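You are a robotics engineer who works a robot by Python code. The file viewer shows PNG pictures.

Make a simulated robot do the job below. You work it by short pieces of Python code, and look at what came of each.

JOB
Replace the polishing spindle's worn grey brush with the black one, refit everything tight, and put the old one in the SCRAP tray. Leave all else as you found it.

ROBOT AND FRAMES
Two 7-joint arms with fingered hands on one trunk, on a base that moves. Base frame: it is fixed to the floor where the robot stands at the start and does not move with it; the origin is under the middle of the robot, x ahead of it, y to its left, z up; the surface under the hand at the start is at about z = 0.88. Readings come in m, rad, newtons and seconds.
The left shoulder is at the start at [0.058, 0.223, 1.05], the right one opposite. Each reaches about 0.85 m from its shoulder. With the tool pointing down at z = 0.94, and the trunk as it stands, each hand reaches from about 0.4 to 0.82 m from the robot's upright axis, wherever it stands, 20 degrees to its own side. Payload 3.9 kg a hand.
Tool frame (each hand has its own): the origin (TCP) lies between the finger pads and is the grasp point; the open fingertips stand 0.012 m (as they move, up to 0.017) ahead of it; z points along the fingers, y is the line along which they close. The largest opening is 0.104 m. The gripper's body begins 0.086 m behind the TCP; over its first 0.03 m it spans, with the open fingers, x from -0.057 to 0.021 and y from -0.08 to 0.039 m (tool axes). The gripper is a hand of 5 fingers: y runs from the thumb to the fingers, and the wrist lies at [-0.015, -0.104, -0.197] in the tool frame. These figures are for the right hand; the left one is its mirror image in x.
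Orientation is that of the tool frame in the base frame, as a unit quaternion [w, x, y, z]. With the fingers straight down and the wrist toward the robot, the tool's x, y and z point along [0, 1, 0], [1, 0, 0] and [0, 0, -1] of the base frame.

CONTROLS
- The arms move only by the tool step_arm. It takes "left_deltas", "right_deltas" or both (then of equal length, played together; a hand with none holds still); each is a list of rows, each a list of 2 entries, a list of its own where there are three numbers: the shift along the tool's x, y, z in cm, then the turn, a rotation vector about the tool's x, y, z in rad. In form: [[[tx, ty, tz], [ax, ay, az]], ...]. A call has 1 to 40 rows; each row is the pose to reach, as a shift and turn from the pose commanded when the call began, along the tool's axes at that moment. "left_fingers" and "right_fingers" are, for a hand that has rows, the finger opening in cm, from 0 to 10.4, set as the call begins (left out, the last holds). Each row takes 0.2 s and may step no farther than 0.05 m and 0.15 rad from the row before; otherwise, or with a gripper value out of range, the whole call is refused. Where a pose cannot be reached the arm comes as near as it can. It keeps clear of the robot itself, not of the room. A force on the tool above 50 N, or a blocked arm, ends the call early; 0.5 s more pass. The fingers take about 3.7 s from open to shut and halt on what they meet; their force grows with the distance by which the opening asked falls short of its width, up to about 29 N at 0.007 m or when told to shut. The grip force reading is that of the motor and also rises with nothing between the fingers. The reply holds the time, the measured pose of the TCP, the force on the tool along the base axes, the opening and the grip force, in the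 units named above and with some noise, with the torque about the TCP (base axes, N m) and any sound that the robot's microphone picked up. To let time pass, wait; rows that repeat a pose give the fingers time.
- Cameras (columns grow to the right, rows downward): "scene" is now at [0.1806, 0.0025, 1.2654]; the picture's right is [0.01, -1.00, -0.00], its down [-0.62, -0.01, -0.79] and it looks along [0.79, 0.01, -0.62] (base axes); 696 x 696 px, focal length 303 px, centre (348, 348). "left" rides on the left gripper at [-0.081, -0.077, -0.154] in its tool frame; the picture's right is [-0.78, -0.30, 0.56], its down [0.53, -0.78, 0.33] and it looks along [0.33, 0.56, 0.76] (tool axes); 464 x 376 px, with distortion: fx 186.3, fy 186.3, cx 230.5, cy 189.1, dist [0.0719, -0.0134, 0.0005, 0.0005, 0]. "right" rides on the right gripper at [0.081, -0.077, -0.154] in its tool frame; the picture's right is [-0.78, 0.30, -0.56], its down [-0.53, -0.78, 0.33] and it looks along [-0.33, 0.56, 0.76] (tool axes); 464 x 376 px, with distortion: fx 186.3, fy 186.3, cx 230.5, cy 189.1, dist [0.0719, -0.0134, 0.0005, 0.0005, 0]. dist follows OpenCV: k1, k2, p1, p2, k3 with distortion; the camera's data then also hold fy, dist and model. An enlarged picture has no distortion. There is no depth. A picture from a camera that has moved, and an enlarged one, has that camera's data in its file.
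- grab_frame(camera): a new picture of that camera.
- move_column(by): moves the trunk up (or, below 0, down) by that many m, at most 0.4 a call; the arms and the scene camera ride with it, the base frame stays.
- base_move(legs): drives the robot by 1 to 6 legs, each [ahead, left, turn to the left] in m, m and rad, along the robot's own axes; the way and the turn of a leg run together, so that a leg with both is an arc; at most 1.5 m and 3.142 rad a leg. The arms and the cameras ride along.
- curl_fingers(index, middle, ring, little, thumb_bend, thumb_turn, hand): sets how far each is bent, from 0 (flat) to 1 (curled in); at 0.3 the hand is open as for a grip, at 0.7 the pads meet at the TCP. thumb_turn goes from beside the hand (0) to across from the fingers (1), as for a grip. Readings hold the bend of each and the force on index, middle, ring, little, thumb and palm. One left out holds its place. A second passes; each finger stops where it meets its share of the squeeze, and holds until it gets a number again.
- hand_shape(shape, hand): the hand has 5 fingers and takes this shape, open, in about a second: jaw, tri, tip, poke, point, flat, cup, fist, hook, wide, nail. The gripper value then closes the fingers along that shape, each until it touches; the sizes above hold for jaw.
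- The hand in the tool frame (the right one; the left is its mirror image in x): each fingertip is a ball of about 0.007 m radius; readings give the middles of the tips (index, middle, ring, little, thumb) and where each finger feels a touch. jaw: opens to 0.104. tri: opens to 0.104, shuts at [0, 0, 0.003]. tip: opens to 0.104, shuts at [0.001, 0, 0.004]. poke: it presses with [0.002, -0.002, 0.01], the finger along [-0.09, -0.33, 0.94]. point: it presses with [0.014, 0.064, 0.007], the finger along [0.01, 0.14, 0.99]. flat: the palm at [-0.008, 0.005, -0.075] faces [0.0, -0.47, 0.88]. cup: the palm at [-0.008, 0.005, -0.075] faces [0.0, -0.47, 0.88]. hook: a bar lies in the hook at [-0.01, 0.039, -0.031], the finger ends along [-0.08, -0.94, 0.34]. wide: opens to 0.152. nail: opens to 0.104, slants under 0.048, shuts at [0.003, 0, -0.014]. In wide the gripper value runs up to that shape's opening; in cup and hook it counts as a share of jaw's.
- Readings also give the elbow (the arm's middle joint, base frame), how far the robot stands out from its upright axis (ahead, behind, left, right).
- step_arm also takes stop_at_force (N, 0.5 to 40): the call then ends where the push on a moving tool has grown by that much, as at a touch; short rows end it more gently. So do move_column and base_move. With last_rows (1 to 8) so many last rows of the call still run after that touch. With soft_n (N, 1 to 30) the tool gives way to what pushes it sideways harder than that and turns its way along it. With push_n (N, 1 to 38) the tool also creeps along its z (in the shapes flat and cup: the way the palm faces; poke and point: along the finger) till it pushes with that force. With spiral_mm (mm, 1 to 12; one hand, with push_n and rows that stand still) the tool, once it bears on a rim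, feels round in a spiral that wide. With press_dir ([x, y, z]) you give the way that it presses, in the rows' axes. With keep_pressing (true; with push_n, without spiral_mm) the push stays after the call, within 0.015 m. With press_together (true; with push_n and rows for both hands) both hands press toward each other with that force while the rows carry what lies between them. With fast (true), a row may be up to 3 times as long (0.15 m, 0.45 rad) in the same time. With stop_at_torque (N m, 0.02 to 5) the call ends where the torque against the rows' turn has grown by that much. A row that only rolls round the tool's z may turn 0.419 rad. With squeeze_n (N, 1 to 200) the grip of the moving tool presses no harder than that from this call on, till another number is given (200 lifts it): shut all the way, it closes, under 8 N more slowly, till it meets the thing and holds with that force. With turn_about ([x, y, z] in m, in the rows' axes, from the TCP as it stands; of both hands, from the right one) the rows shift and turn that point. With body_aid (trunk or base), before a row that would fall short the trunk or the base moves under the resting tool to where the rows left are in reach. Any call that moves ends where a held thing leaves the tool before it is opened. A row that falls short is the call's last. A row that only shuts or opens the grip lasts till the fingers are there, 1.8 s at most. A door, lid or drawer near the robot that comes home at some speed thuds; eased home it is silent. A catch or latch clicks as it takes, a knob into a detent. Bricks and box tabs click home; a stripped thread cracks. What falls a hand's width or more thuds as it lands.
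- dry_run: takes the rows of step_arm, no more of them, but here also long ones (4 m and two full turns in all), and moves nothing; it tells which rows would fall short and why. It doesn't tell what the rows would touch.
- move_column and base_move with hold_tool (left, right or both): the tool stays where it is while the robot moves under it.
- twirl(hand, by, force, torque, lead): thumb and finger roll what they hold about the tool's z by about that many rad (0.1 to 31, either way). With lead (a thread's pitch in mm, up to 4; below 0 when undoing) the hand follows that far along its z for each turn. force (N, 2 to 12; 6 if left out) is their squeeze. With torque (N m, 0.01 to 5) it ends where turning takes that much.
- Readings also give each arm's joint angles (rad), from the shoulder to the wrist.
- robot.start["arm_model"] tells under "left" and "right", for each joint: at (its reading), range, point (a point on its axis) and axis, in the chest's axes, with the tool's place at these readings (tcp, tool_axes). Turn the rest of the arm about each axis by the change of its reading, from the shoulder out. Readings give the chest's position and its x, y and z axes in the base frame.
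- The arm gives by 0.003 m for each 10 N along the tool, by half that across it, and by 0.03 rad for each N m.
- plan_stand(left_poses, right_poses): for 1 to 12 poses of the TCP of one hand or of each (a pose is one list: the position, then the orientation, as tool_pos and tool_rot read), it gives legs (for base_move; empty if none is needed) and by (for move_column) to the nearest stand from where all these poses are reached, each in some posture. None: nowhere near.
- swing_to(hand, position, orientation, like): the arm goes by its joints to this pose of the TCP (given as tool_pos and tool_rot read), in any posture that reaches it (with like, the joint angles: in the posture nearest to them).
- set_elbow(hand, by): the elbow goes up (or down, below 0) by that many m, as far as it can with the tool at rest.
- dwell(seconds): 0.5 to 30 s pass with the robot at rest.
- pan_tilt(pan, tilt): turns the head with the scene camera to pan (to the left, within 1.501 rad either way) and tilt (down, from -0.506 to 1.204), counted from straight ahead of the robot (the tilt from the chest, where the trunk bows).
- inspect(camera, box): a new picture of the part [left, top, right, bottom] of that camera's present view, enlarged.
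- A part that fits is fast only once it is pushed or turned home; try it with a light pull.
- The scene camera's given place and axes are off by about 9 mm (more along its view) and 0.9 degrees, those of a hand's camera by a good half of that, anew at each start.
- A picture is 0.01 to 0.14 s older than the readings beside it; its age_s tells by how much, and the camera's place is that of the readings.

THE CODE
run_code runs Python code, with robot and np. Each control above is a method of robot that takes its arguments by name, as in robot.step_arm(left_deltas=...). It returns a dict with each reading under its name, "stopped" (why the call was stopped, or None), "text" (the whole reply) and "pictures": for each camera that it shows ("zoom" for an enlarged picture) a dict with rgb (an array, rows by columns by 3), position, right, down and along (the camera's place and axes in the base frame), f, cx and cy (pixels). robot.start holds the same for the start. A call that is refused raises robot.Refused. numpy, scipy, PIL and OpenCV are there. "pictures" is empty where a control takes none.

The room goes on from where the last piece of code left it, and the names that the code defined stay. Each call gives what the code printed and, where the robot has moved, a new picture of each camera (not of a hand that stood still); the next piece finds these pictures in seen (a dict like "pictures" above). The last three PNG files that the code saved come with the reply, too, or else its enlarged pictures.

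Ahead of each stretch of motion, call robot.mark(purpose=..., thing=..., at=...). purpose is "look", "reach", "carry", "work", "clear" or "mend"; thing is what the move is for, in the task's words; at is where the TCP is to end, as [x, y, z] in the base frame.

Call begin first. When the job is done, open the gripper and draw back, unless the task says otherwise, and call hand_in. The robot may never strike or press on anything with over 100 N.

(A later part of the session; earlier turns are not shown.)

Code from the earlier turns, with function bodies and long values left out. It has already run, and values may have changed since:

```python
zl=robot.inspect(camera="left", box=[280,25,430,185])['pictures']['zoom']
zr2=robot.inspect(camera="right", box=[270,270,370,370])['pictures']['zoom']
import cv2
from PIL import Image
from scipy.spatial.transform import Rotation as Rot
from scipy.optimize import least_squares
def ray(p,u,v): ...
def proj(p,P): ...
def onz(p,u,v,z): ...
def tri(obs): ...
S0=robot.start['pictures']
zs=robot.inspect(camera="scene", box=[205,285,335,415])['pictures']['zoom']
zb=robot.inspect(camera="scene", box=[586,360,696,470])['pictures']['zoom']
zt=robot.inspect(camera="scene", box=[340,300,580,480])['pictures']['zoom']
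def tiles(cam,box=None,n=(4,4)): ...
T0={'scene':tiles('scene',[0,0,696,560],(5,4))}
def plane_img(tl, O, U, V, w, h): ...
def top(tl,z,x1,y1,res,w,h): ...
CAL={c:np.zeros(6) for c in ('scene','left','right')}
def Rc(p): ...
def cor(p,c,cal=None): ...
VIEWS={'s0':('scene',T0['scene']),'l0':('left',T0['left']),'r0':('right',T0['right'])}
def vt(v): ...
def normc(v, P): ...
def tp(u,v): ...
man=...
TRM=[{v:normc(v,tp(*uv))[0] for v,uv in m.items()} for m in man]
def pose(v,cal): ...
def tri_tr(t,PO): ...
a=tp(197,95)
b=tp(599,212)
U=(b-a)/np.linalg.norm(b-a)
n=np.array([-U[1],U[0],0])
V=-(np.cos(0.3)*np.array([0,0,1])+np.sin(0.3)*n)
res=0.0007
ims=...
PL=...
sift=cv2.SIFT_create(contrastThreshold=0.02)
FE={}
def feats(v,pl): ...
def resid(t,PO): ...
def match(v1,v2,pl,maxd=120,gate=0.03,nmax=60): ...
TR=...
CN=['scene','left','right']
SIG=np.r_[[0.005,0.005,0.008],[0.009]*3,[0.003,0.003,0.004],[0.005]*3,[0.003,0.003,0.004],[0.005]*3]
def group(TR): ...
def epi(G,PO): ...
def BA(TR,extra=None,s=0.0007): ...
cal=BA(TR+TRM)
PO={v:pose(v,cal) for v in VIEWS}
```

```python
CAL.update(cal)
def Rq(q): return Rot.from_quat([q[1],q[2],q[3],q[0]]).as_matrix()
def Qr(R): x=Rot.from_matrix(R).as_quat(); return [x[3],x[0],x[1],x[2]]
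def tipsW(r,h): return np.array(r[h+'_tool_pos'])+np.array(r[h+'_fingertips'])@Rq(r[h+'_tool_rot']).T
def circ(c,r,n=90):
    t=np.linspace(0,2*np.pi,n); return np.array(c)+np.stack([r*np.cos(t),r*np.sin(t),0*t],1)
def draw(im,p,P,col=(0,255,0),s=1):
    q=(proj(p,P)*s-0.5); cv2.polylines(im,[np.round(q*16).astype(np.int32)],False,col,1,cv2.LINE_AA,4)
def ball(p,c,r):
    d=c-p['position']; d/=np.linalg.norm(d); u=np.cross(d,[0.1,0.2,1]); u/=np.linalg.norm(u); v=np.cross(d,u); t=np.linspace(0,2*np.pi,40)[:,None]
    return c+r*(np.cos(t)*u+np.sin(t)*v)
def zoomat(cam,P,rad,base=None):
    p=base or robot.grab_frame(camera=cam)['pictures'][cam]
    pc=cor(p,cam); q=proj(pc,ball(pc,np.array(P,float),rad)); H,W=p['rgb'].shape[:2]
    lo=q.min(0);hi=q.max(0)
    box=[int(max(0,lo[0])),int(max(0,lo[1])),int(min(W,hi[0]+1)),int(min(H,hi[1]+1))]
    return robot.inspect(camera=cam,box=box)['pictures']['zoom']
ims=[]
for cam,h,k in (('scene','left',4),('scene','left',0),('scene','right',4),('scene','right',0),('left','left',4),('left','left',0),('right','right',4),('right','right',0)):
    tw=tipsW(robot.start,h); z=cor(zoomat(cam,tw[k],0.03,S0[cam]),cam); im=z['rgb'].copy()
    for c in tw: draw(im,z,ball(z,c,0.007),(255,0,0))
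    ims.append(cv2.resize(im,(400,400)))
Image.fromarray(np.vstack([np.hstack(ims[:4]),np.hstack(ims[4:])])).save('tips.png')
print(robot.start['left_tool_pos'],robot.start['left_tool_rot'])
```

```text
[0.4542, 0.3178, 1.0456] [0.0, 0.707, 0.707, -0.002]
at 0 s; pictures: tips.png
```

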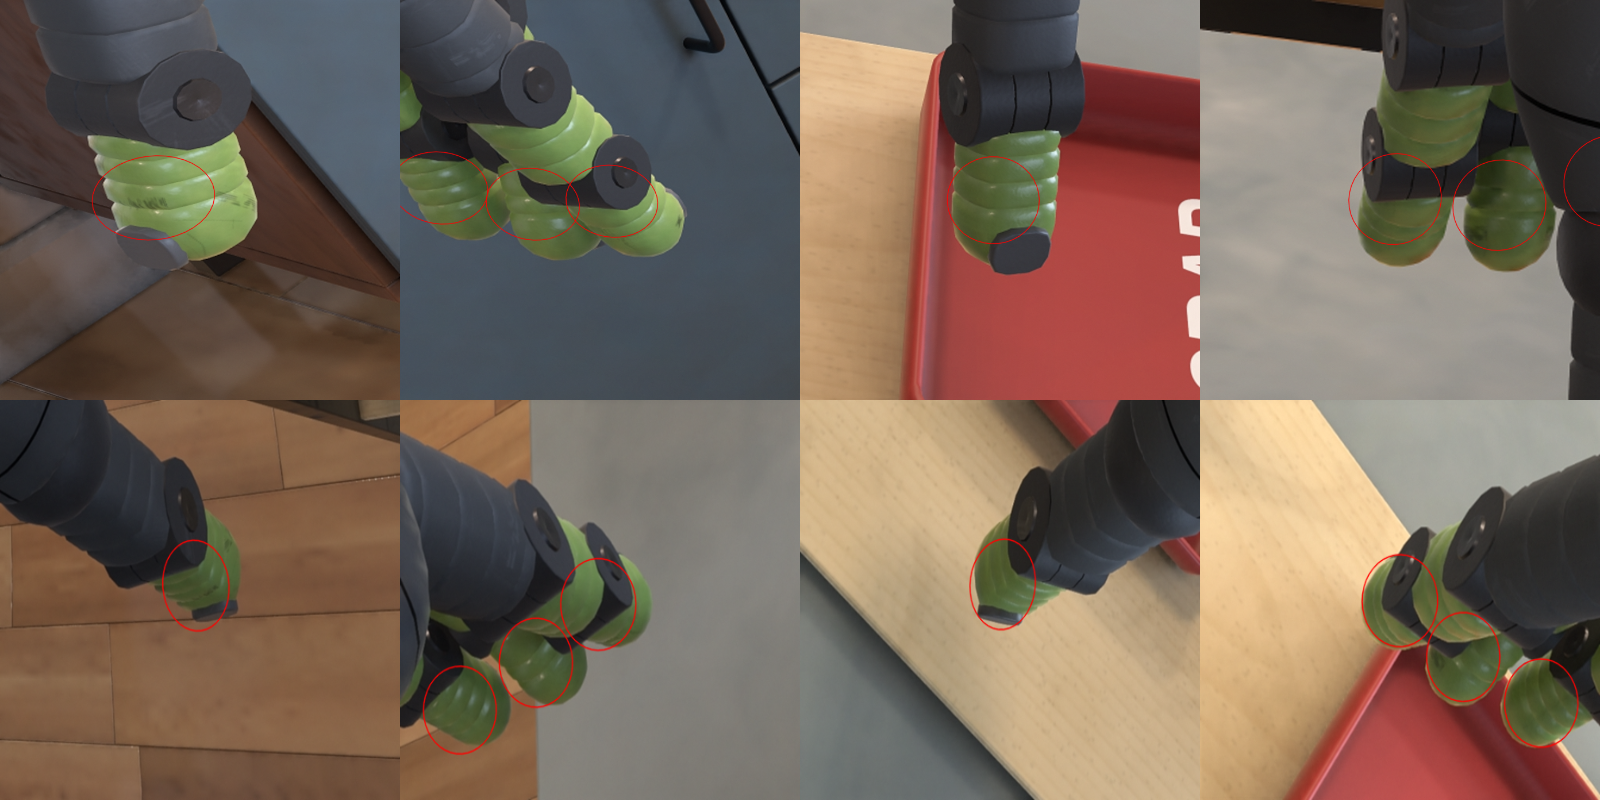

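```python
KN=[]  # (view, world point, normalized xy, sigma m)
obs={0:[(4,185,214)],1:[(0,238,221),(1,154,224)],2:[(4,205,220)],3:[(0,203,221),(1,309,226)],4:[(4,208,178)],5:[(0,214,202),(1,150,260),(2,73,302)],6:[(4,206,178)],7:[(0,199,203),(1,263,261),(2,338,304)]}
for i,(cam,h,k) in enumerate((('scene','left',4),('scene','left',0),('scene','right',4),('scene','right',0),('left','left',4),('left','left',0),('right','right',4),('right','right',0))):
    tw=tipsW(robot.start,h); z=zoomat(cam,tw[k],0.03,S0[cam]); H,W=z['rgb'].shape[:2]
    for kk,u,v in obs[i]:
        KN.append((cam[0]+'0',tw[kk],np.array([(u*W/400-z['cx'])/z['f'],(v*H/400-z['cy'])/z['f']]),0.0012 if kk==4 else 0.0007))
def extra(cal,PO):
    r=[]
    for v,X,xy,s in KN:
        o,R=PO[v]; Y=(X-o)@R; r+=list((Y[:2]-xy*Y[2])/s)
    Z=[tri_tr(t,PO)[2] for t in TRM[:4]]
    return np.r_[r,(Z[0]-Z[1])/0.002,(Z[2]-Z[3])/0.002]
cal=BA(TR+TRM,extra); CAL.update(cal)
PO={v:pose(v,cal) for v in VIEWS}
for t in TRM: print(tri_tr(t,PO),resid(t,PO))
print(extra(cal,PO))
SP=tri_tr(TRM[5],PO)
def stack(c):
    return [(c[2],0.0165),(c[2]-0.019,0.0165),(c[2]-0.025,0.018),(c[2]-0.045,0.018),(c[2]-0.05,0.048),(c[2]-0.065,0.048),(c[2]-0.085,0.052),(c[2]-0.112,0.052),(0.892,0.07),(0.872,0.07)]
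def show(lst,circles,fn='o.png',sz=800):
    ims=[]
    for z,cam in lst:
        zc=cor(z,cam); s=sz/z['rgb'].shape[0]; im=cv2.resize(z['rgb'],None,fx=s,fy=s,interpolation=cv2.INTER_CUBIC)
        for P in circles: draw(im,zc,P,(0,255,0),s)
        ims.append(im)
    Image.fromarray(np.hstack(ims)).save(fn)
show([(zs,'scene'),(zl,'left')],[circ([SP[0],SP[1],z],r) for z,r in stack(SP)])
```

```text
med 0.00021696629238380987 inl 0.8615751789976134
scene [ 0.0057 -0.0001  0.0046 -0.0187  0.0018 -0.0032] [0.0011 0.0011 0.0006 0.0026 0.0022 0.001 ]
left [-0.0037  0.0013 -0.0082  0.0045 -0.0016 -0.0043] [0.0007 0.0007 0.0008 0.0025 0.0022 0.0012]
right [-0.002  -0.0027 -0.0048 -0.0032 -0.0006  0.0063] [0.0006 0.0006 0.0007 0.0025 0.0022 0.0013]
[0.8006 0.3462 0.881 ] [-0.0001  0.0001 -0.0001 -0.0002]
[ 0.6888 -0.0543  0.8795] [ 0.0007  0.0001  0.0019  0.0019  0.0001 -0.0026]
[ 0.454  -0.0146  0.8863] [-0.     -0.      0.0001  0.    ]
[ 0.7419 -0.0975  0.8864] [-0.0009  0.0001  0.0011  0.0008]
[ 0.8722 -0.1077  0.8791] [-0.0004  0.      0.0005  0.0004]
[0.5594 0.1452 1.0416] [-0.0001  0.0004 -0.0002 -0.001 ]
[ 0.4791 -0.4648  0.9353] [-0.0001  0.      0.0001  0.    ]
[-0.0009  0.0885 -0.9714 -0.713   0.5663 -0.7163 -0.4577 -0.4642  0.3996 -0.4323 -0.1337 -0.2359 -0.5735 -1.2767 -0.4751  0.3142  0.2066  0.1497
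  0.8137  1.2199  0.1946 -0.9868  0.209   0.9359 -0.3949  0.179  -0.0501  0.6146  0.7769 -0.0373]
at 0 s; pictures: o.png
```

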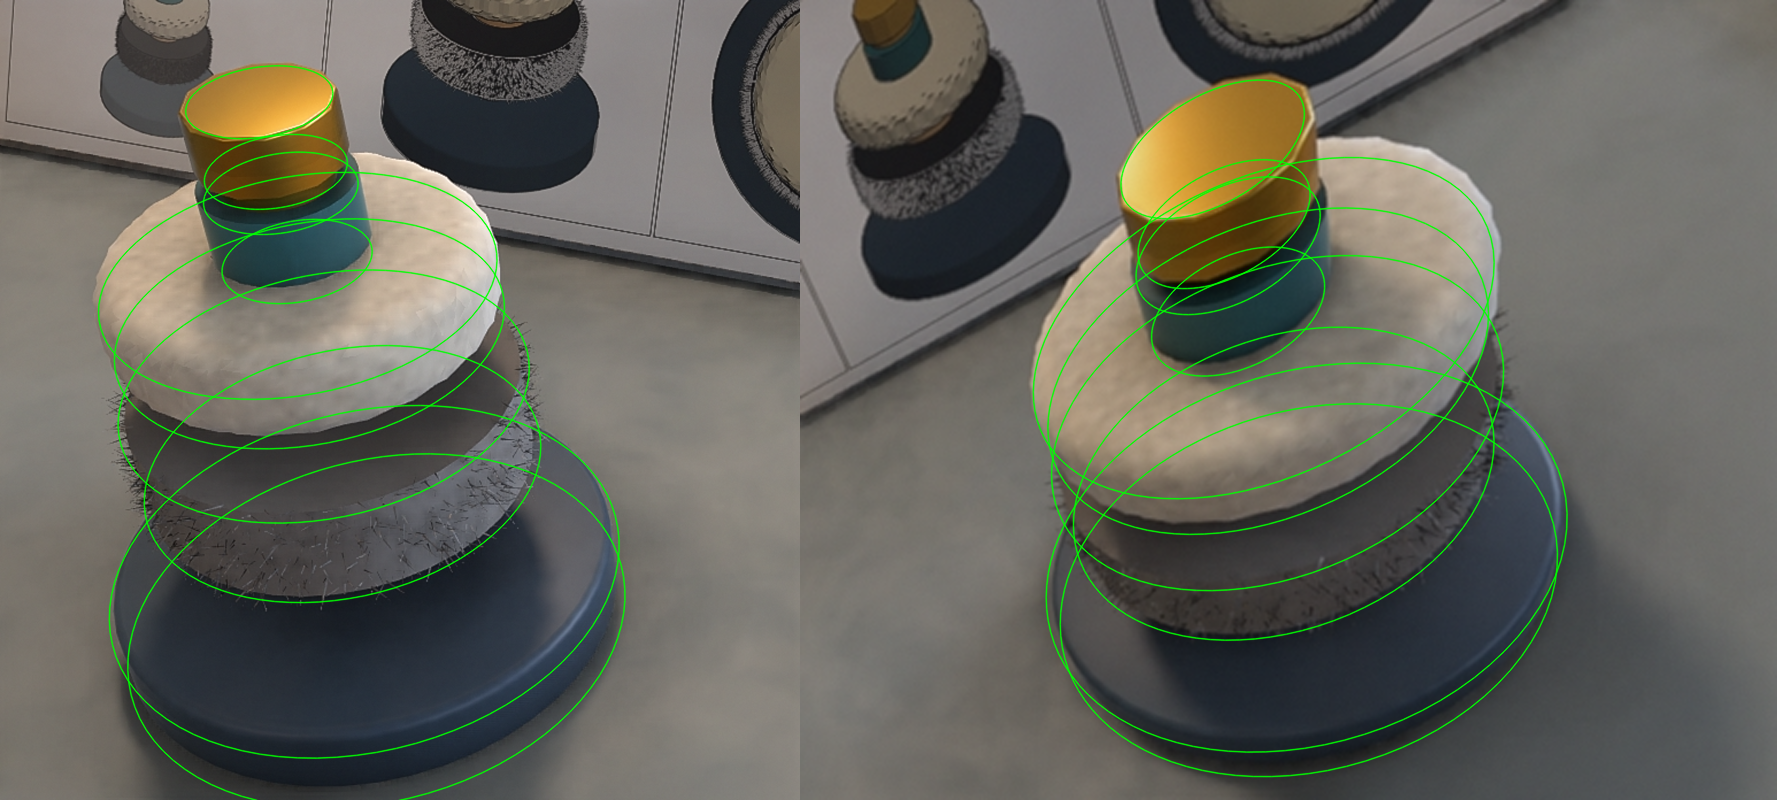

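```python
zsc=cor(zs,'scene')
E={'nut top':[(157,97),(296,78),(230,121),(225,55)],'nut bot':[(167,152),(200,172),(240,174),(280,160),(303,133)],'teal top':[(171,170),(200,190),(240,194),(280,182),(313,150)],'teal bot':[(186,228),(215,247),(255,249),(295,235),(323,205)],'grey top':[(110,385),(160,435),(240,446),(330,430),(400,393),(452,320)],'grey bot':[(140,470),(200,510),(260,518),(350,500),(420,460),(464,400)],'base top':[(100,530),(170,628),(270,643),(400,610),(490,545),(531,460)],'base bot':[(130,625),(200,675),(290,682),(400,655),(490,595),(536,515)]}
C=[]
for k,pts in E.items():
    s=least_squares(lambda x:[np.linalg.norm(onz(zsc,u,v,x[0])[:2]-[0.5594,0.1448])-x[1] for u,v in pts],[0.97,0.03])
    print(k,s.x,np.abs(s.fun).max().round(4)); C.append(circ([0.5594,0.1448,s.x[0]],s.x[1]))
show([(zs,'scene'),(zl,'left')],C)
zbc=cor(zb,'scene'); zr2c=cor(zr2,'right')
BH=tri([(zbc,563,250),(zr2c,278,207)])[0]; print(BH)
ims=[top([z],BH[2],BH[0]+0.025,BH[1]+0.025,0.0001,500,500) for z in (zbc,zr2c)]
Image.fromarray(np.hstack(ims)).save('hub.png')
C=[]
for k,pts in {'hub bot':[(412,262),(450,310),(520,347),(580,363),(625,350)],'disc top':[(250,200),(300,147),(350,142),(285,285),(400,382),(550,455),(680,480)],'disc bot':[(186,290),(225,375),(330,465),(450,527),(600,560)]}.items():
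    s=least_squares(lambda x:[np.linalg.norm(onz(zbc,u,v,x[0])[:2]-BH[:2])-x[1] for u,v in pts],[0.91,0.03]); print(k,s.x,np.abs(s.fun).max().round(4)); C.append(circ([BH[0],BH[1],s.x[0]],s.x[1]))
show([(zb,'scene'),(zr2,'right')],C+[circ(BH,0.019)],'o2.png')
ztc=cor(zt,'scene')
print('tray bottom corners',[onz(ztc,u,v,0.886) for u,v in ((283,360),(603,422))],'rim',[onz(ztc,u,v,0.908) for u,v in ((285,333),(622,398),(566,205),(298,170))])
print('card top',[tri([(cor(S0['scene'],'scene'),394,184),(cor(S0['right'],'right'),317,18)])])
```

```text
nut top [1.0419 0.0179] 0.0001
nut bot [1.0262 0.0181] 0.0011
teal top [1.0206 0.019 ] 0.0005
teal bot [0.9644 0.0482] 0.0122
grey top [0.9593 0.0506] 0.0019
grey bot [0.932  0.0511] 0.0012
base top [0.898  0.0678] 0.0023
base bot [0.8813 0.0691] 0.0021
[ 0.4789 -0.4654  0.9349]
hub bot [0.9196 0.0194] 0.0003
disc top [0.9183 0.05  ] 0.0009
disc bot [0.8882 0.0485] 0.0002
tray bottom corners [array([ 0.5287, -0.1483,  0.886 ]), array([ 0.4869, -0.31  ,  0.886 ])] rim [array([ 0.5288, -0.1453,  0.908 ]), array([ 0.485 , -0.3096,  0.908 ]), array([ 0.649 , -0.3569,  0.908 ]), array([ 0.686 , -0.1885,  0.908 ])]
card top [(array([ 0.5759, -0.0517,  1.1881]), [0.0013, 0.0013])]
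at 0 s; pictures: o.png, hub.png, o2.png
```

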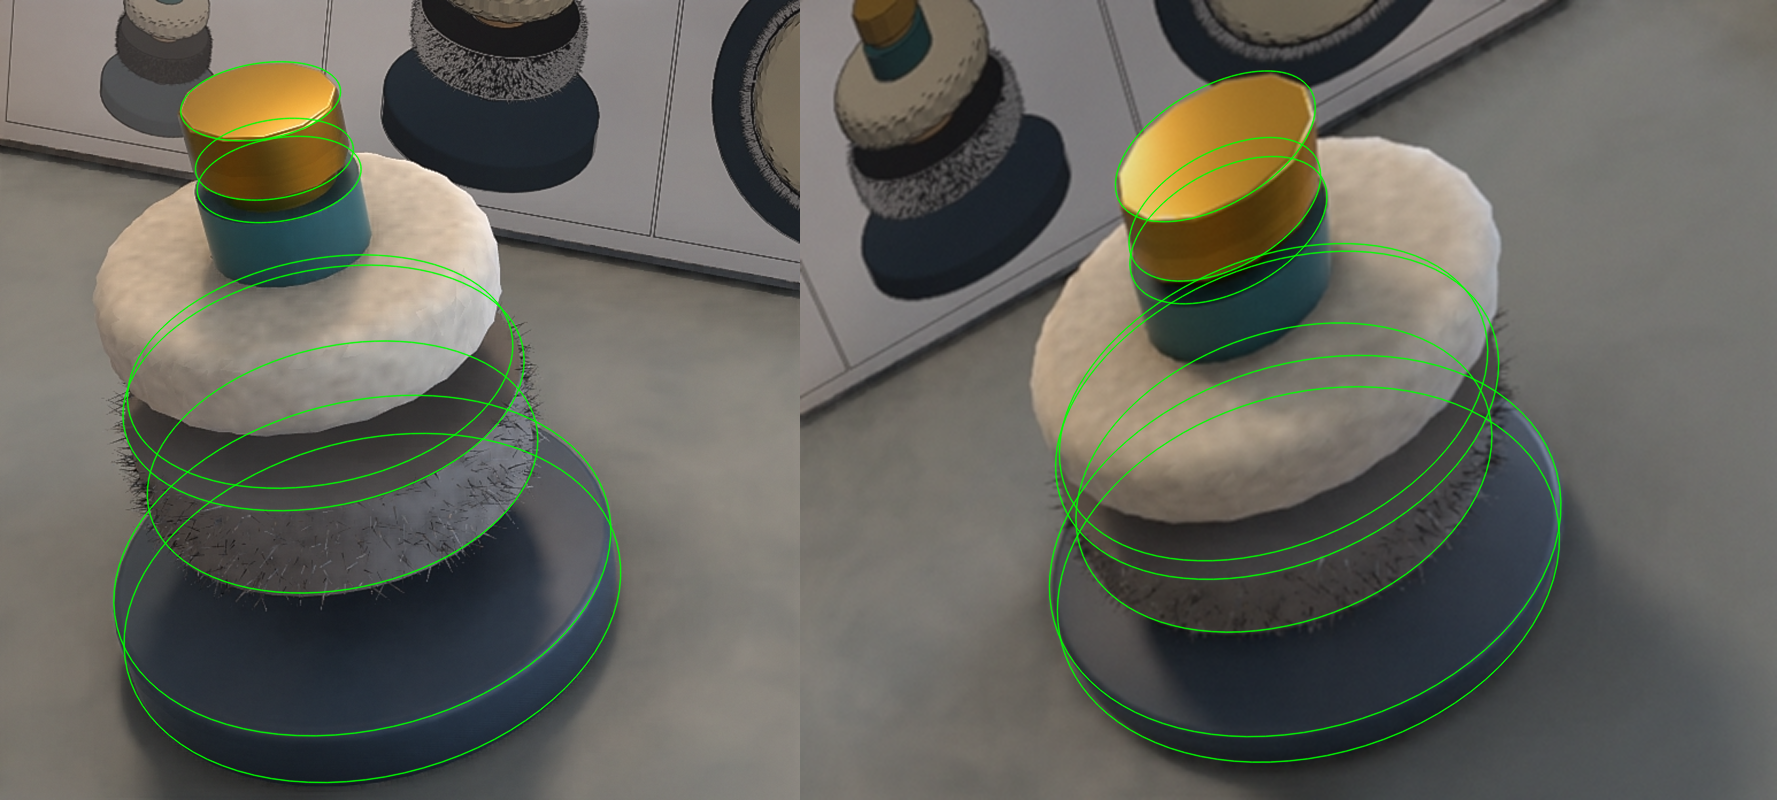

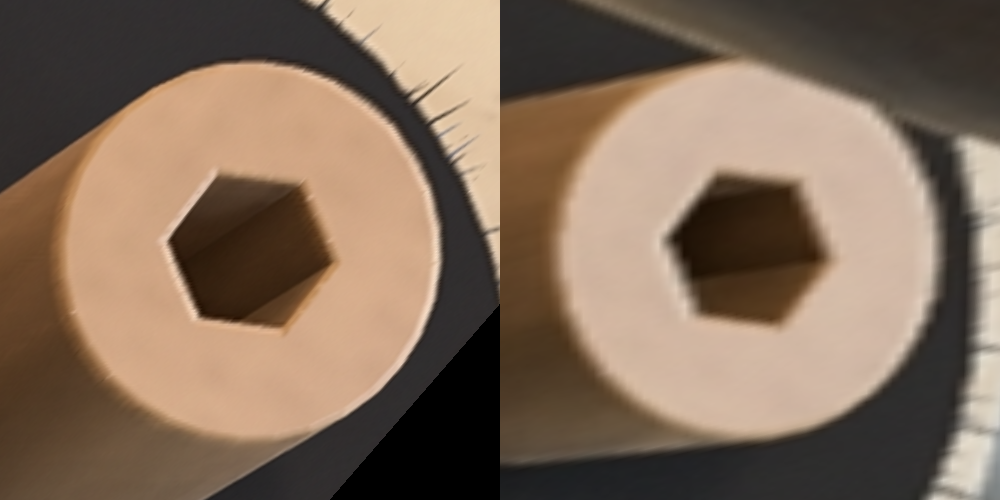

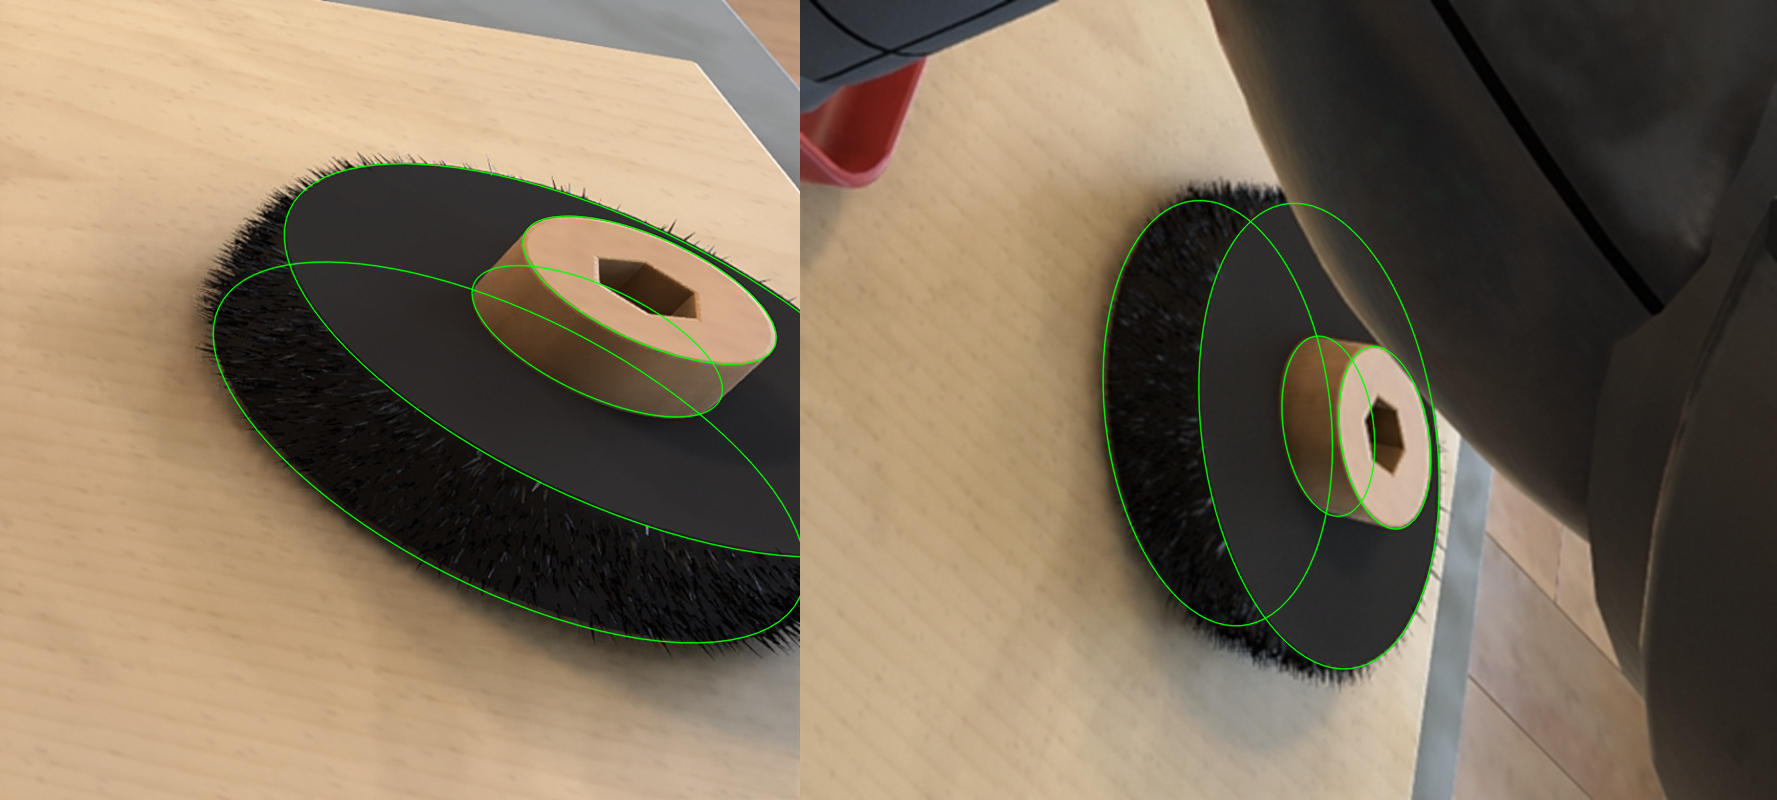

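```python
SPX=np.array([0.5594,0.1448])
def Rdown(yaw):  # tool y (thumb->fingers) points along yaw
    return Rot.from_euler('z',yaw).as_matrix()@np.array([[0,1,0],[1,0,0],[0,0,-1.]])
D=np.radians
LAST=dict(robot.start)
CMD={h:(np.array(LAST[h+'_tool_pos']),Rdown(0)) for h in ('left','right')}
def rel(h,poses):
    p0,R0=CMD[h]
    return [[list(map(float,R0.T@(np.array(p)-p0)*100)),list(map(float,Rot.from_matrix(R0.T@R).as_rotvec()))] for p,R in poses]
def P7(p,yaw): return list(map(float,p))+list(map(float,Qr(Rdown(D(yaw)))))
for yl,yr in ((0,0),(-25,30),(-45,45)):
    r=robot.plan_stand(left_poses=[P7([*SPX,1.034],yl),P7([*SPX,1.08],yl)],right_poses=[P7([*SPX,0.97],yr),P7([*SPX,1.10],yr),P7([BH[0],BH[1],0.928],yr-30),P7([0.587,-0.25,0.93],yr-20),P7([0.495,-0.089,0.92],yr)])
    print(r['text'])
    print(robot.dry_run(left_deltas=rel('left',[([*SPX,1.08],Rdown(D(yl))),([*SPX,1.034],Rdown(D(yl))),([*SPX,1.034],Rdown(D(yl+30))),([*SPX,1.034],Rdown(D(yl-30)))]))['text'])
    print(robot.dry_run(right_deltas=rel('right',[([*SPX,1.10],Rdown(D(yr))),([*SPX,0.97],Rdown(D(yr))),([*SPX,1.10],Rdown(D(yr))),([0.495,-0.089,0.92],Rdown(D(yr))),([BH[0],BH[1],0.928],Rdown(D(yr-30)))]))['text'])
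z=robot.inspect(camera="left", box=[175,0,215,32])
z=robot.inspect(camera="scene", box=[225,200,250,225])
```

```text
legs: [[0.075, 0.075, 0.0]]
by: 0.0
every row is in reach
left fingertips at the last pose, as now bent (base frame): [[0.606, 0.11, 1.033], [0.615, 0.124, 1.032], [0.625, 0.138, 1.036], [0.63, 0.153, 1.055], [0.508, 0.173, 1.034]]
every row is in reach
right fingertips at the last pose, as now bent (base frame): [[0.531, -0.491, 0.925], [0.524, -0.506, 0.924], [0.515, -0.521, 0.928], [0.506, -0.533, 0.947], [0.427, -0.438, 0.926]]
legs: [[0.075, 0.075, 0.0]]
by: 0.0
every row is in reach
left fingertips at the last pose, as now bent (base frame): [[0.587, 0.093, 1.033], [0.602, 0.102, 1.032], [0.616, 0.111, 1.036], [0.627, 0.122, 1.055], [0.525, 0.192, 1.034]]
every row is in reach
right fingertips at the last pose, as now bent (base frame): [[0.536, -0.461, 0.925], [0.537, -0.478, 0.924], [0.537, -0.495, 0.928], [0.535, -0.51, 0.947], [0.419, -0.467, 0.926]]
legs: [[0.075, 0.075, 0.0]]
by: 0.0
every row is in reach
left fingertips at the last pose, as now bent (base frame): [[0.568, 0.086, 1.033], [0.585, 0.09, 1.032], [0.601, 0.093, 1.036], [0.615, 0.1, 1.055], [0.543, 0.201, 1.034]]
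right hand would fall short: row 5 (row 5: joint 7 at its end (1 is at the shoulder); short by 0.108 m and 0.14 rad; another posture of the arm reaches the last pose; with body_aid the robot looks for a place from which the rows are in reach)
right fingertips at the last pose, as now bent (base frame): [[0.532, -0.446, 0.925], [0.538, -0.462, 0.924], [0.542, -0.479, 0.928], [0.544, -0.494, 0.947], [0.421, -0.482, 0.926]]
at 0 s; pictures: scene, 108_zoom.png, 109_zoom.png
```

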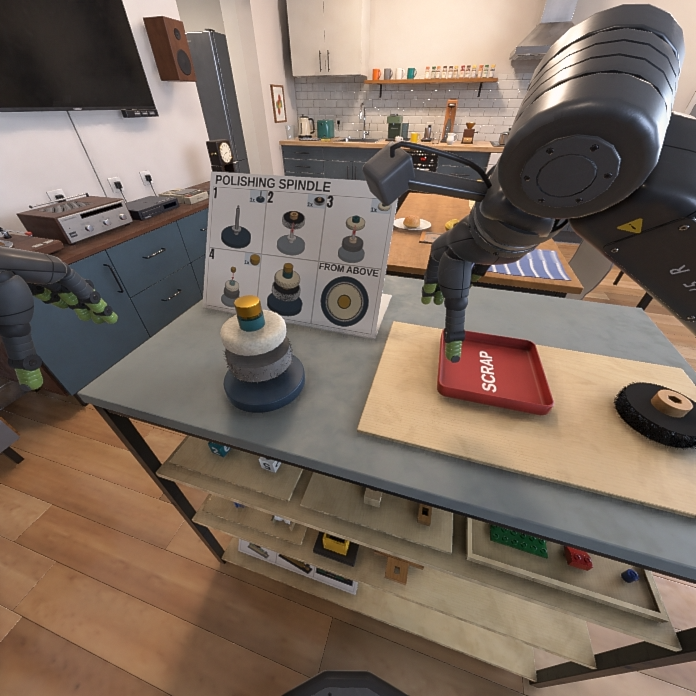

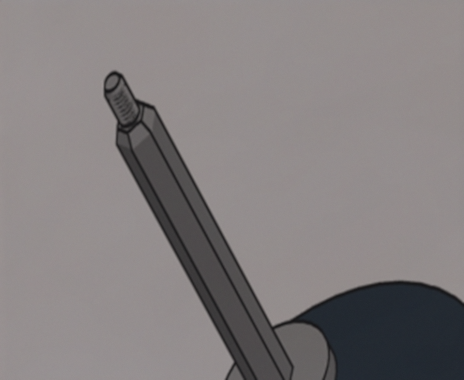

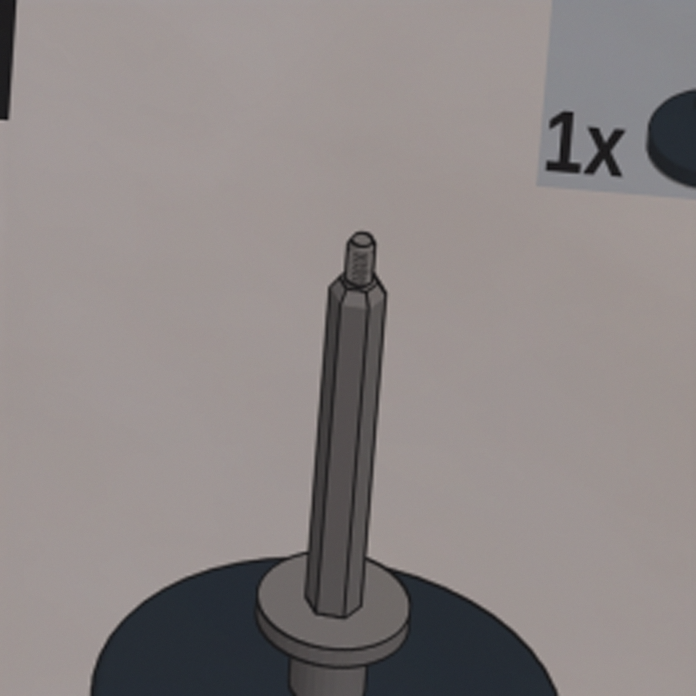

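```python
AM=robot.start['arm_model']
def chest(r): return np.array(r['chest position']),np.array(r['chest axes']).T
def fk(h,q,r=None,pts=False):
    m=AM[h]; R=np.eye(3); t=np.zeros(3); J=[]
    for i in range(7):
        ax=np.array(m['axis'][i]); ax=ax/np.linalg.norm(ax); p=np.array(m['point'][i]); Ri=Rot.from_rotvec(ax*(q[i]-m['at'][i])).as_matrix()
        J.append(R@p+t); t=t+R@(p-Ri@p); R=R@Ri
    c,Rch=chest(r or LAST)
    if pts: return c+np.array(J)@Rch.T
    return c+Rch@(R@np.array(m['tcp'])+t), Rch@R@np.array(m['tool_axes']).T
print(fk('left',LAST['left_joint angles']))
def ik(h,p,R,q0,dz=0):
    rg=np.array(AM[h]['range']); mid=rg.mean(1); hw=(rg[:,1]-rg[:,0])/2
    def f(q):
        pp,RR=fk(h,q); return np.r_[(pp+[0,0,dz]-p)*100,Rot.from_matrix(RR@R.T).as_rotvec()*30,0.3*((q-mid)/hw)**4,0.03*(q-q0)]
    s=least_squares(f,np.clip(q0,rg[:,0]+1e-3,rg[:,1]-1e-3),bounds=(rg[:,0],rg[:,1]))
    return s.x,round(float(np.abs(s.fun[:6]).max()),3),round(float(np.min(hw-abs(s.x-mid))),2)
ql=np.array(LAST['left_joint angles']); qr=np.array(LAST['right_joint angles'])
for y in (40,20,0,-20,-40,-60,-90):
    print('L',y,*ik('left',np.r_[SPX,1.034],Rdown(D(y)),ql))
for y in (-20,0,20,40,60):
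    for z in (0.97,1.10): print('R',y,z,*ik('right',np.r_[SPX,z],Rdown(D(y)),qr))
for y in (-60,-40,-20,0): print('B',y,*ik('right',np.r_[BH[:2],0.928],Rdown(D(y)),qr))
for y in (-20,0,20,40): print('W',y,*ik('right',np.r_[0.495,-0.089,0.928],Rdown(D(y)),qr))
```

```text
(array([0.4518, 0.3177, 1.0488]), array([[-0.0022,  1.    ,  0.0015],
       [ 1.    ,  0.0023, -0.0008],
       [-0.0008,  0.0015, -1.    ]]))
L 40 [ 2.3866  0.4314 -1.9023  1.5902  1.514  -1.6515  1.7316] 0.001 0.36
L 20 [ 2.2928  0.5664 -1.7465  1.686   1.4056 -1.5576  1.4243] 0.001 0.45
L 0 [ 2.1747  0.6722 -1.5843  1.7208  1.3858 -1.4534  1.0604] 0.0 0.55
L -20 [ 2.0588  0.7339 -1.4383  1.6906  1.4686 -1.3621  0.6483] 0.0 0.65
L -40 [ 1.9688  0.7457 -1.3289  1.5989  1.6322 -1.3262  0.204 ] 0.0 0.68
L -60 [ 1.9168  0.7097 -1.2651  1.4549  1.8243 -1.376  -0.2403] 0.0 0.63
L -90 [ 1.9348  0.5877 -1.304   1.1639  2.0963 -1.5764 -0.8599] 0.001 0.43
R -20 0.97 [ 2.1285 -0.2718 -1.7348  1.0207 -1.7566  1.5726 -1.5298] 0.005 0.13
R -20 1.1 [ 2.3361 -0.3797 -1.6795  0.6563 -1.607   1.6729 -1.8259] 0.011 0.02
R 0 0.97 [ 2.1043 -0.1396 -1.6843  1.1908 -1.8045  1.4029 -1.7758] 0.002 0.26
R 0 1.1 [ 2.3177 -0.2195 -1.617   0.8899 -1.6019  1.5052 -2.0298] 0.004 0.18
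R 20 0.97 [ 2.0587 -0.0355 -1.6299  1.2702 -1.7901  1.2388 -2.1042] 0.001 0.37
R 20 1.1 [ 2.2633 -0.114  -1.538   0.9876 -1.5755  1.3721 -2.334 ] 0.002 0.29
R 40 0.97 [ 2.0071  0.0296 -1.5773  1.2616 -1.671   1.1067 -2.5273] 0.002 0.43
R 40 1.1 [ 2.1866 -0.063  -1.4341  0.9773 -1.5052  1.3056 -2.7225] 0.003 0.28
R 60 0.97 [ 1.8951  0.0442 -1.4231  1.1899 -1.5706  1.1274 -3.002 ] 0.311 0.0
R 60 1.1 [ 2.0445 -0.0264 -1.2102  1.0424 -1.5705  1.3562 -3.002 ] 1.603 0.0
B -60 [ 2.1147  1.3107 -1.7689  1.9063 -2.0774  1.7132 -1.5893] 0.001 0.29
B -40 [ 1.9067  1.421  -1.512   1.9444 -2.0683  1.5337 -1.9597] 0.001 0.47
B -20 [ 1.7162  1.499  -1.3044  1.9186 -1.9375  1.3328 -2.3617] 0.001 0.59
B 0 [ 1.6001  1.5347 -1.1901  1.833  -1.7075  1.1891 -2.8223] 0.004 0.18
W -20 [ 2.2181  0.4811 -1.8646  1.9929 -1.8371  1.5076 -1.2926] 0.001 0.5
W 0 [ 2.0989  0.6223 -1.7314  2.0503 -1.933   1.3956 -1.6627] 0.001 0.46
W 20 [ 1.99    0.7301 -1.6155  2.0466 -1.8989  1.2418 -2.0887] 0.0 0.47
W 40 [ 1.9383  0.7899 -1.5693  1.9825 -1.718   1.0852 -2.5687] 0.002 0.43
at 0 s; pictures: none, as the robot has not moved
```

```python
from scipy.interpolate import PchipInterpolator
def upd(r):
    global LAST
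    if 'left_tool_pos' in r or 'right_tool_pos' in r: LAST={**LAST,**r}
    return r
def cur(h): return np.array(LAST[h+'_tool_pos']),Rq(LAST[h+'_tool_rot'])
def yawof(R): return np.degrees(np.arctan2(R[1,1],R[0,1]))
def st(h,r=None):
    r=r or LAST; p,R=cur(h)
    print(h,'t',r.get('t'),'stop',r.get('stopped'),'pos',p,'yaw %.1f'%yawof(R),'z',R[:,2],'F',r.get(h+'_contact_force'),'M',r.get(h+'_moment'),'open',r.get(h+'_opening'),'grip',r.get(h+'_grasp_force'),'ff',r.get(h+'_finger forces'))
def path(h,wps,v=0.2,w=0.55,blend=0.03,nmin=2):
    """wps: (pos, R or yaw deg); corners rounded, eased in and out"""
    p0,R0=cur(h); P=[p0]+[np.array(x[0],float) for x in wps]
    Rs=[R0]+[(Rdown(D(x[1])) if np.isscalar(x[1]) else x[1]) for x in wps]
    X=np.array([np.r_[p,Rot.from_matrix(R@R0.T).as_rotvec()*v/w] for p,R in zip(P,Rs)])
    pts=[X[0]]
    for i in range(1,len(X)-1):
        a,b=X[i-1]-X[i],X[i+1]-X[i]; la,lb=np.linalg.norm(a),np.linalg.norm(b)
        A=X[i]+a*min(blend/la,0.5); B=X[i]+b*min(blend/lb,0.5)
        for t in np.linspace(0,1,10): pts.append((1-t)**2*A+2*t*(1-t)*X[i]+t*t*B)
    pts.append(X[-1]); pts=np.array(pts); d=np.diff(pts,axis=0)
    s=np.r_[0,np.cumsum(np.maximum(np.linalg.norm(d[:,:3],axis=1),np.linalg.norm(d[:,3:],axis=1))+1e-9)]
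    n=nmin
    while True:
        k=np.arange(n); prof=np.minimum(1,np.minimum(k+0.8,n-k-0.4)/3.0)
        if prof.sum()*v*0.2>=s[-1]: break
        n+=1
    ss=np.cumsum(prof)/prof.sum()*s[-1]
    Y=np.stack([np.interp(ss,s,pts[:,j]) for j in range(6)],1)
    CMD[h]=(p0,R0)
    return rel(h,[(y[:3],Rot.from_rotvec(y[3:]*w/v).as_matrix()@R0) for y in Y])
def go(h,wps,fingers=None,v=0.2,w=0.55,blend=0.03,hold=0,dry=True,**kw):
    rows=path(h,wps,v,w,blend); rows+=[rows[-1]]*hold
    if dry:
        t=robot.dry_run(**{h+'_deltas':rows})['text']
        if 'every row is in reach' not in t: print('NOT MOVED',t); raise RuntimeError('dry')
    a={h+'_deltas':rows}
    if fingers is not None: a[h+'_fingers']=fingers
    r=upd(robot.step_arm(**a,**kw)); st(h,r)
    for l in r['text'].split('\n'):
        if not l.startswith(('left_','right_','t:','trunk','robot x','stands','chest','head')): print('  |',l)
    return r
robot.mark(purpose="reach",thing="the spindle's gold nut",at=[0.5594,0.1448,1.04])
r=upd(robot.hand_shape(shape="tip",hand="left")); print(r['text'])
r=go('left',[([0.53,0.235,1.078],-12),([*SPX,1.075],-25)],fingers=5.6,v=0.16,blend=0.05)
print(r['text'])
```

```text
t: 0.9
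left_tool_pos: [0.4543, 0.3177, 1.0453]
left_tool_rot: [0.0, 0.707, 0.707, -0.002]
left_contact_force: [-0.7, -0.3, -0.2]
left_moment: [-0.02, 0.03, 0.01]
left_opening: 0.1034
left_grasp_force: 0.0
left_shape: tip
left_bend: [0.31, 0.9, 0.92, 0.92, 0.3, 0.97]
left_finger forces: [0.0, 0.0, 0.0, 0.0, 0.0, 0.0]
left_fingertips: [[-0.0019, 0.0578, 0.0031], [0.0092, -0.0033, -0.0431], [0.0246, -0.0075, -0.0503], [0.0362, -0.0089, -0.0557], [0.0001, -0.0595, 0.0022]]
left_joint angles: [1.429, 0.988, -0.417, 2.033, 1.246, -2.011, 0.686]
left_elbow: [0.2456, 0.4909, 1.0119]
right_tool_pos: [0.4908, -0.1116, 1.057]
right_tool_rot: [0.0, 0.707, 0.707, -0.001]
right_contact_force: [-1.2, 0.5, 0.0]
right_moment: [0.01, 0.01, 0.04]
right_opening: 0.1036
right_grasp_force: 0.1
right_shape: jaw
right_bend: [0.3, 0.3, 0.3, 0.3, 0.3, 0.97]
right_finger forces: [0.0, 0.0, 0.0, 0.0, 0.0, 0.0]
right_fingertips: [[0.0056, 0.0581, 0.003], [-0.0112, 0.0593, 0.0046], [-0.0277, 0.0592, 0.0001], [-0.043, 0.0569, -0.0194], [0.0, -0.0592, 0.002]]
right_joint angles: [1.845, 0.55, -0.998, 1.911, -1.939, 1.951, -1.986]
right_elbow: [0.344, -0.3808, 1.0908]
trunk travel left (down, up): [-0.174, 0.217]
robot x, y, heading: [0.0004, 0.0017, -0.002]
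stands out: [0.567, 0.424, 0.574, 0.454]
chest position: [0.0196, 0.0014, 1.0567]
chest axes: [[0.9856, -0.0001, -0.1691], [0.0, 1.0, -0.0009], [0.1691, 0.0009, 0.9856]]
head pan, tilt: [0.014, 0.494]
left t 4.1 stop None pos [0.5584 0.1443 1.0762] yaw -24.7 z [ 0.0012  0.0055 -1.    ] F [0.7, 0.2, 0.2] M [0.02, -0.01, 0.0] open 0.0552 grip 0.0 ff [0.0, 0.0, 0.0, 0.0, 0.1, 0.1]
  | left joints allow a turn about the tool's z of: [1.571, -2.269]
t: 4.1
left_tool_pos: [0.5584, 0.1443, 1.0762]
left_tool_rot: [-0.002, 0.842, 0.539, 0.002]
left_contact_force: [0.7, 0.2, 0.2]
left_moment: [0.02, -0.01, 0.0]
left_opening: 0.0552
left_grasp_force: 0.0
left_shape: tip
left_bend: [0.49, 0.93, 0.95, 0.96, 0.49, 1.0]
left_finger forces: [0.0, 0.0, 0.0, 0.0, 0.1, 0.1]
left_fingertips: [[0.0004, 0.0348, 0.0039], [0.0084, -0.0038, -0.0468], [0.0247, -0.0068, -0.055], [0.0361, -0.0072, -0.0606], [0.0008, -0.0365, 0.0026]]
left_joint angles: [1.803, 0.59, -0.902, 1.604, 1.295, -1.714, 0.471]
left_elbow: [0.3368, 0.395, 1.0821]
right_tool_pos: [0.4903, -0.114, 1.0547]
right_tool_rot: [0.0, 0.707, 0.707, -0.001]
right_contact_force: [-0.8, 0.1, -0.2]
right_moment: [0.02, 0.0, -0.04]
right_opening: 0.1036
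right_grasp_force: 0.1
right_shape: jaw
right_bend: [0.3, 0.3, 0.3, 0.3, 0.3, 0.97]
right_finger forces: [0.0, 0.0, 0.1, 0.0, 0.1, 0.0]
right_fingertips: [[0.0056, 0.0581, 0.003], [-0.0112, 0.0593, 0.0046], [-0.0277, 0.0592, 0.0001], [-0.043, 0.0569, -0.0194], [0.0, -0.0592, 0.002]]
right_joint angles: [1.847, 0.55, -0.997, 1.913, -1.937, 1.953, -1.984]
right_elbow: [0.344, -0.3808, 1.0908]
left joints allow a turn about the tool's z of: [1.571, -2.269]
trunk travel left (down, up): [-0.174, 0.217]
robot x, y, heading: [0.0004, 0.0017, -0.002]
stands out: [0.609, 0.424, 0.473, 0.455]
chest position: [0.0202, 0.0016, 1.0548]
chest axes: [[0.9854, -0.0001, -0.1702], [0.0, 1.0, -0.0002], [0.1702, 0.0002, 0.9854]]
head pan, tilt: [0.014, 0.494]
at 4 s; pictures: scene, left
```

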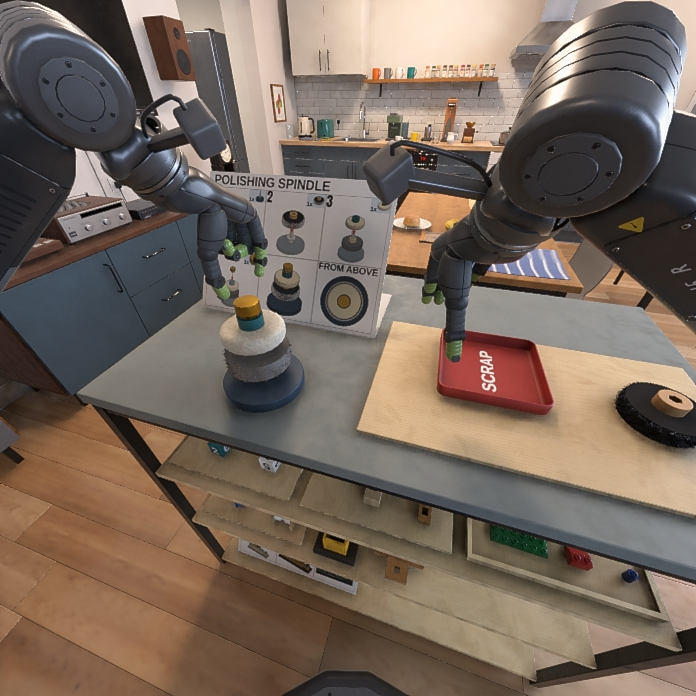

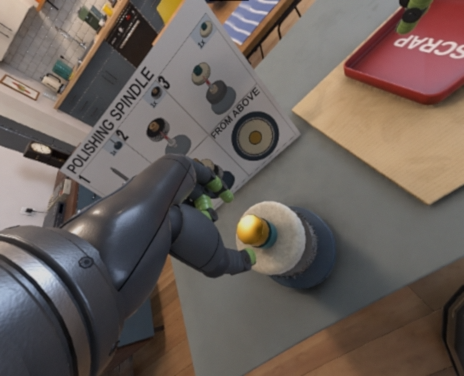

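```python
VIEWS['l1']=('left',tiles('left',[0,0,464,300],(5,4)))
for v2 in ('s0','r0','l0'):
    for pl in ('card','far','table','dtable'):
        m=match('l1',v2,pl,gate=0.006,nmax=40); print(v2,pl,len(m),end='; '); TR+=m
cal=BA(TR+TRM,extra); CAL.update(cal)
PO={v:pose(v,cal) for v in VIEWS}
for t in TRM: print(tri_tr(t,PO),resid(t,PO))
zl1=zoomat('left',[*SPX,1.02],0.06); zs1=zoomat('scene',[*SPX,1.03],0.06)
def topgrid(lst,c,half=0.025,n=500,fn='g.png',rads=(0.018,)):
    ims=[]
    for z,cam in lst:
        im=top([cor(z,cam)],c[2],c[0]+half,c[1]+half,2*half/n,n,n)
        for rr in rads: cv2.circle(im,(n//2,n//2),int(round(rr/(2*half/n))),(0,255,0),1,cv2.LINE_AA)
        cv2.drawMarker(im,(n//2,n//2),(0,255,0),cv2.MARKER_CROSS,12); ims.append(im)
    Image.fromarray(np.hstack(ims)).save(fn); return ims
topgrid([(zl1,'left'),(zl,'left'),(zs1,'scene')],[*SPX,1.0415])
show([(zl1,'left'),(zs1,'scene')],[circ([*SPX,1.0415],0.018),circ([*SPX,1.0206],0.019)])
```

```text
s0 card 40; s0 far 40; s0 table 35; s0 dtable 1; r0 card 40; r0 far 6; r0 table 40; r0 dtable 40; l0 card 31; l0 far 8; l0 table 24; l0 dtable 0; med 0.00018790723669457005 inl 0.9102209944751382
scene [ 0.0043 -0.001   0.0037 -0.0226  0.0038  0.0019] [0.0005 0.0006 0.0004 0.0012 0.0009 0.0004]
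left [-0.0054  0.0012 -0.0077  0.0045  0.0006  0.0022] [0.0004 0.0002 0.0006 0.0007 0.0012 0.0005]
right [-0.0023 -0.0029 -0.0052 -0.0085 -0.0031  0.0099] [0.0003 0.0004 0.0005 0.0014 0.0007 0.0006]
[0.801  0.3458 0.8804] [-0.0001  0.0001 -0.0001 -0.0002]
[ 0.6874 -0.0544  0.8781] [ 0.0007  0.0002  0.0019  0.0017  0.0001 -0.0027]
[ 0.4525 -0.0136  0.8861] [-0.0001 -0.      0.0001  0.0001]
[ 0.7401 -0.0978  0.8849] [-0.0009  0.0001  0.0011  0.0008]
[ 0.8701 -0.1086  0.8773] [-0.0004  0.      0.0005  0.0003]
[0.5597 0.1457 1.0411] [-0.0002  0.0008 -0.0003 -0.0019]
[ 0.4756 -0.4642  0.934 ] [ 0.0001 -0.     -0.0001 -0.    ]
at 4 s; pictures: g.png, o.png
```

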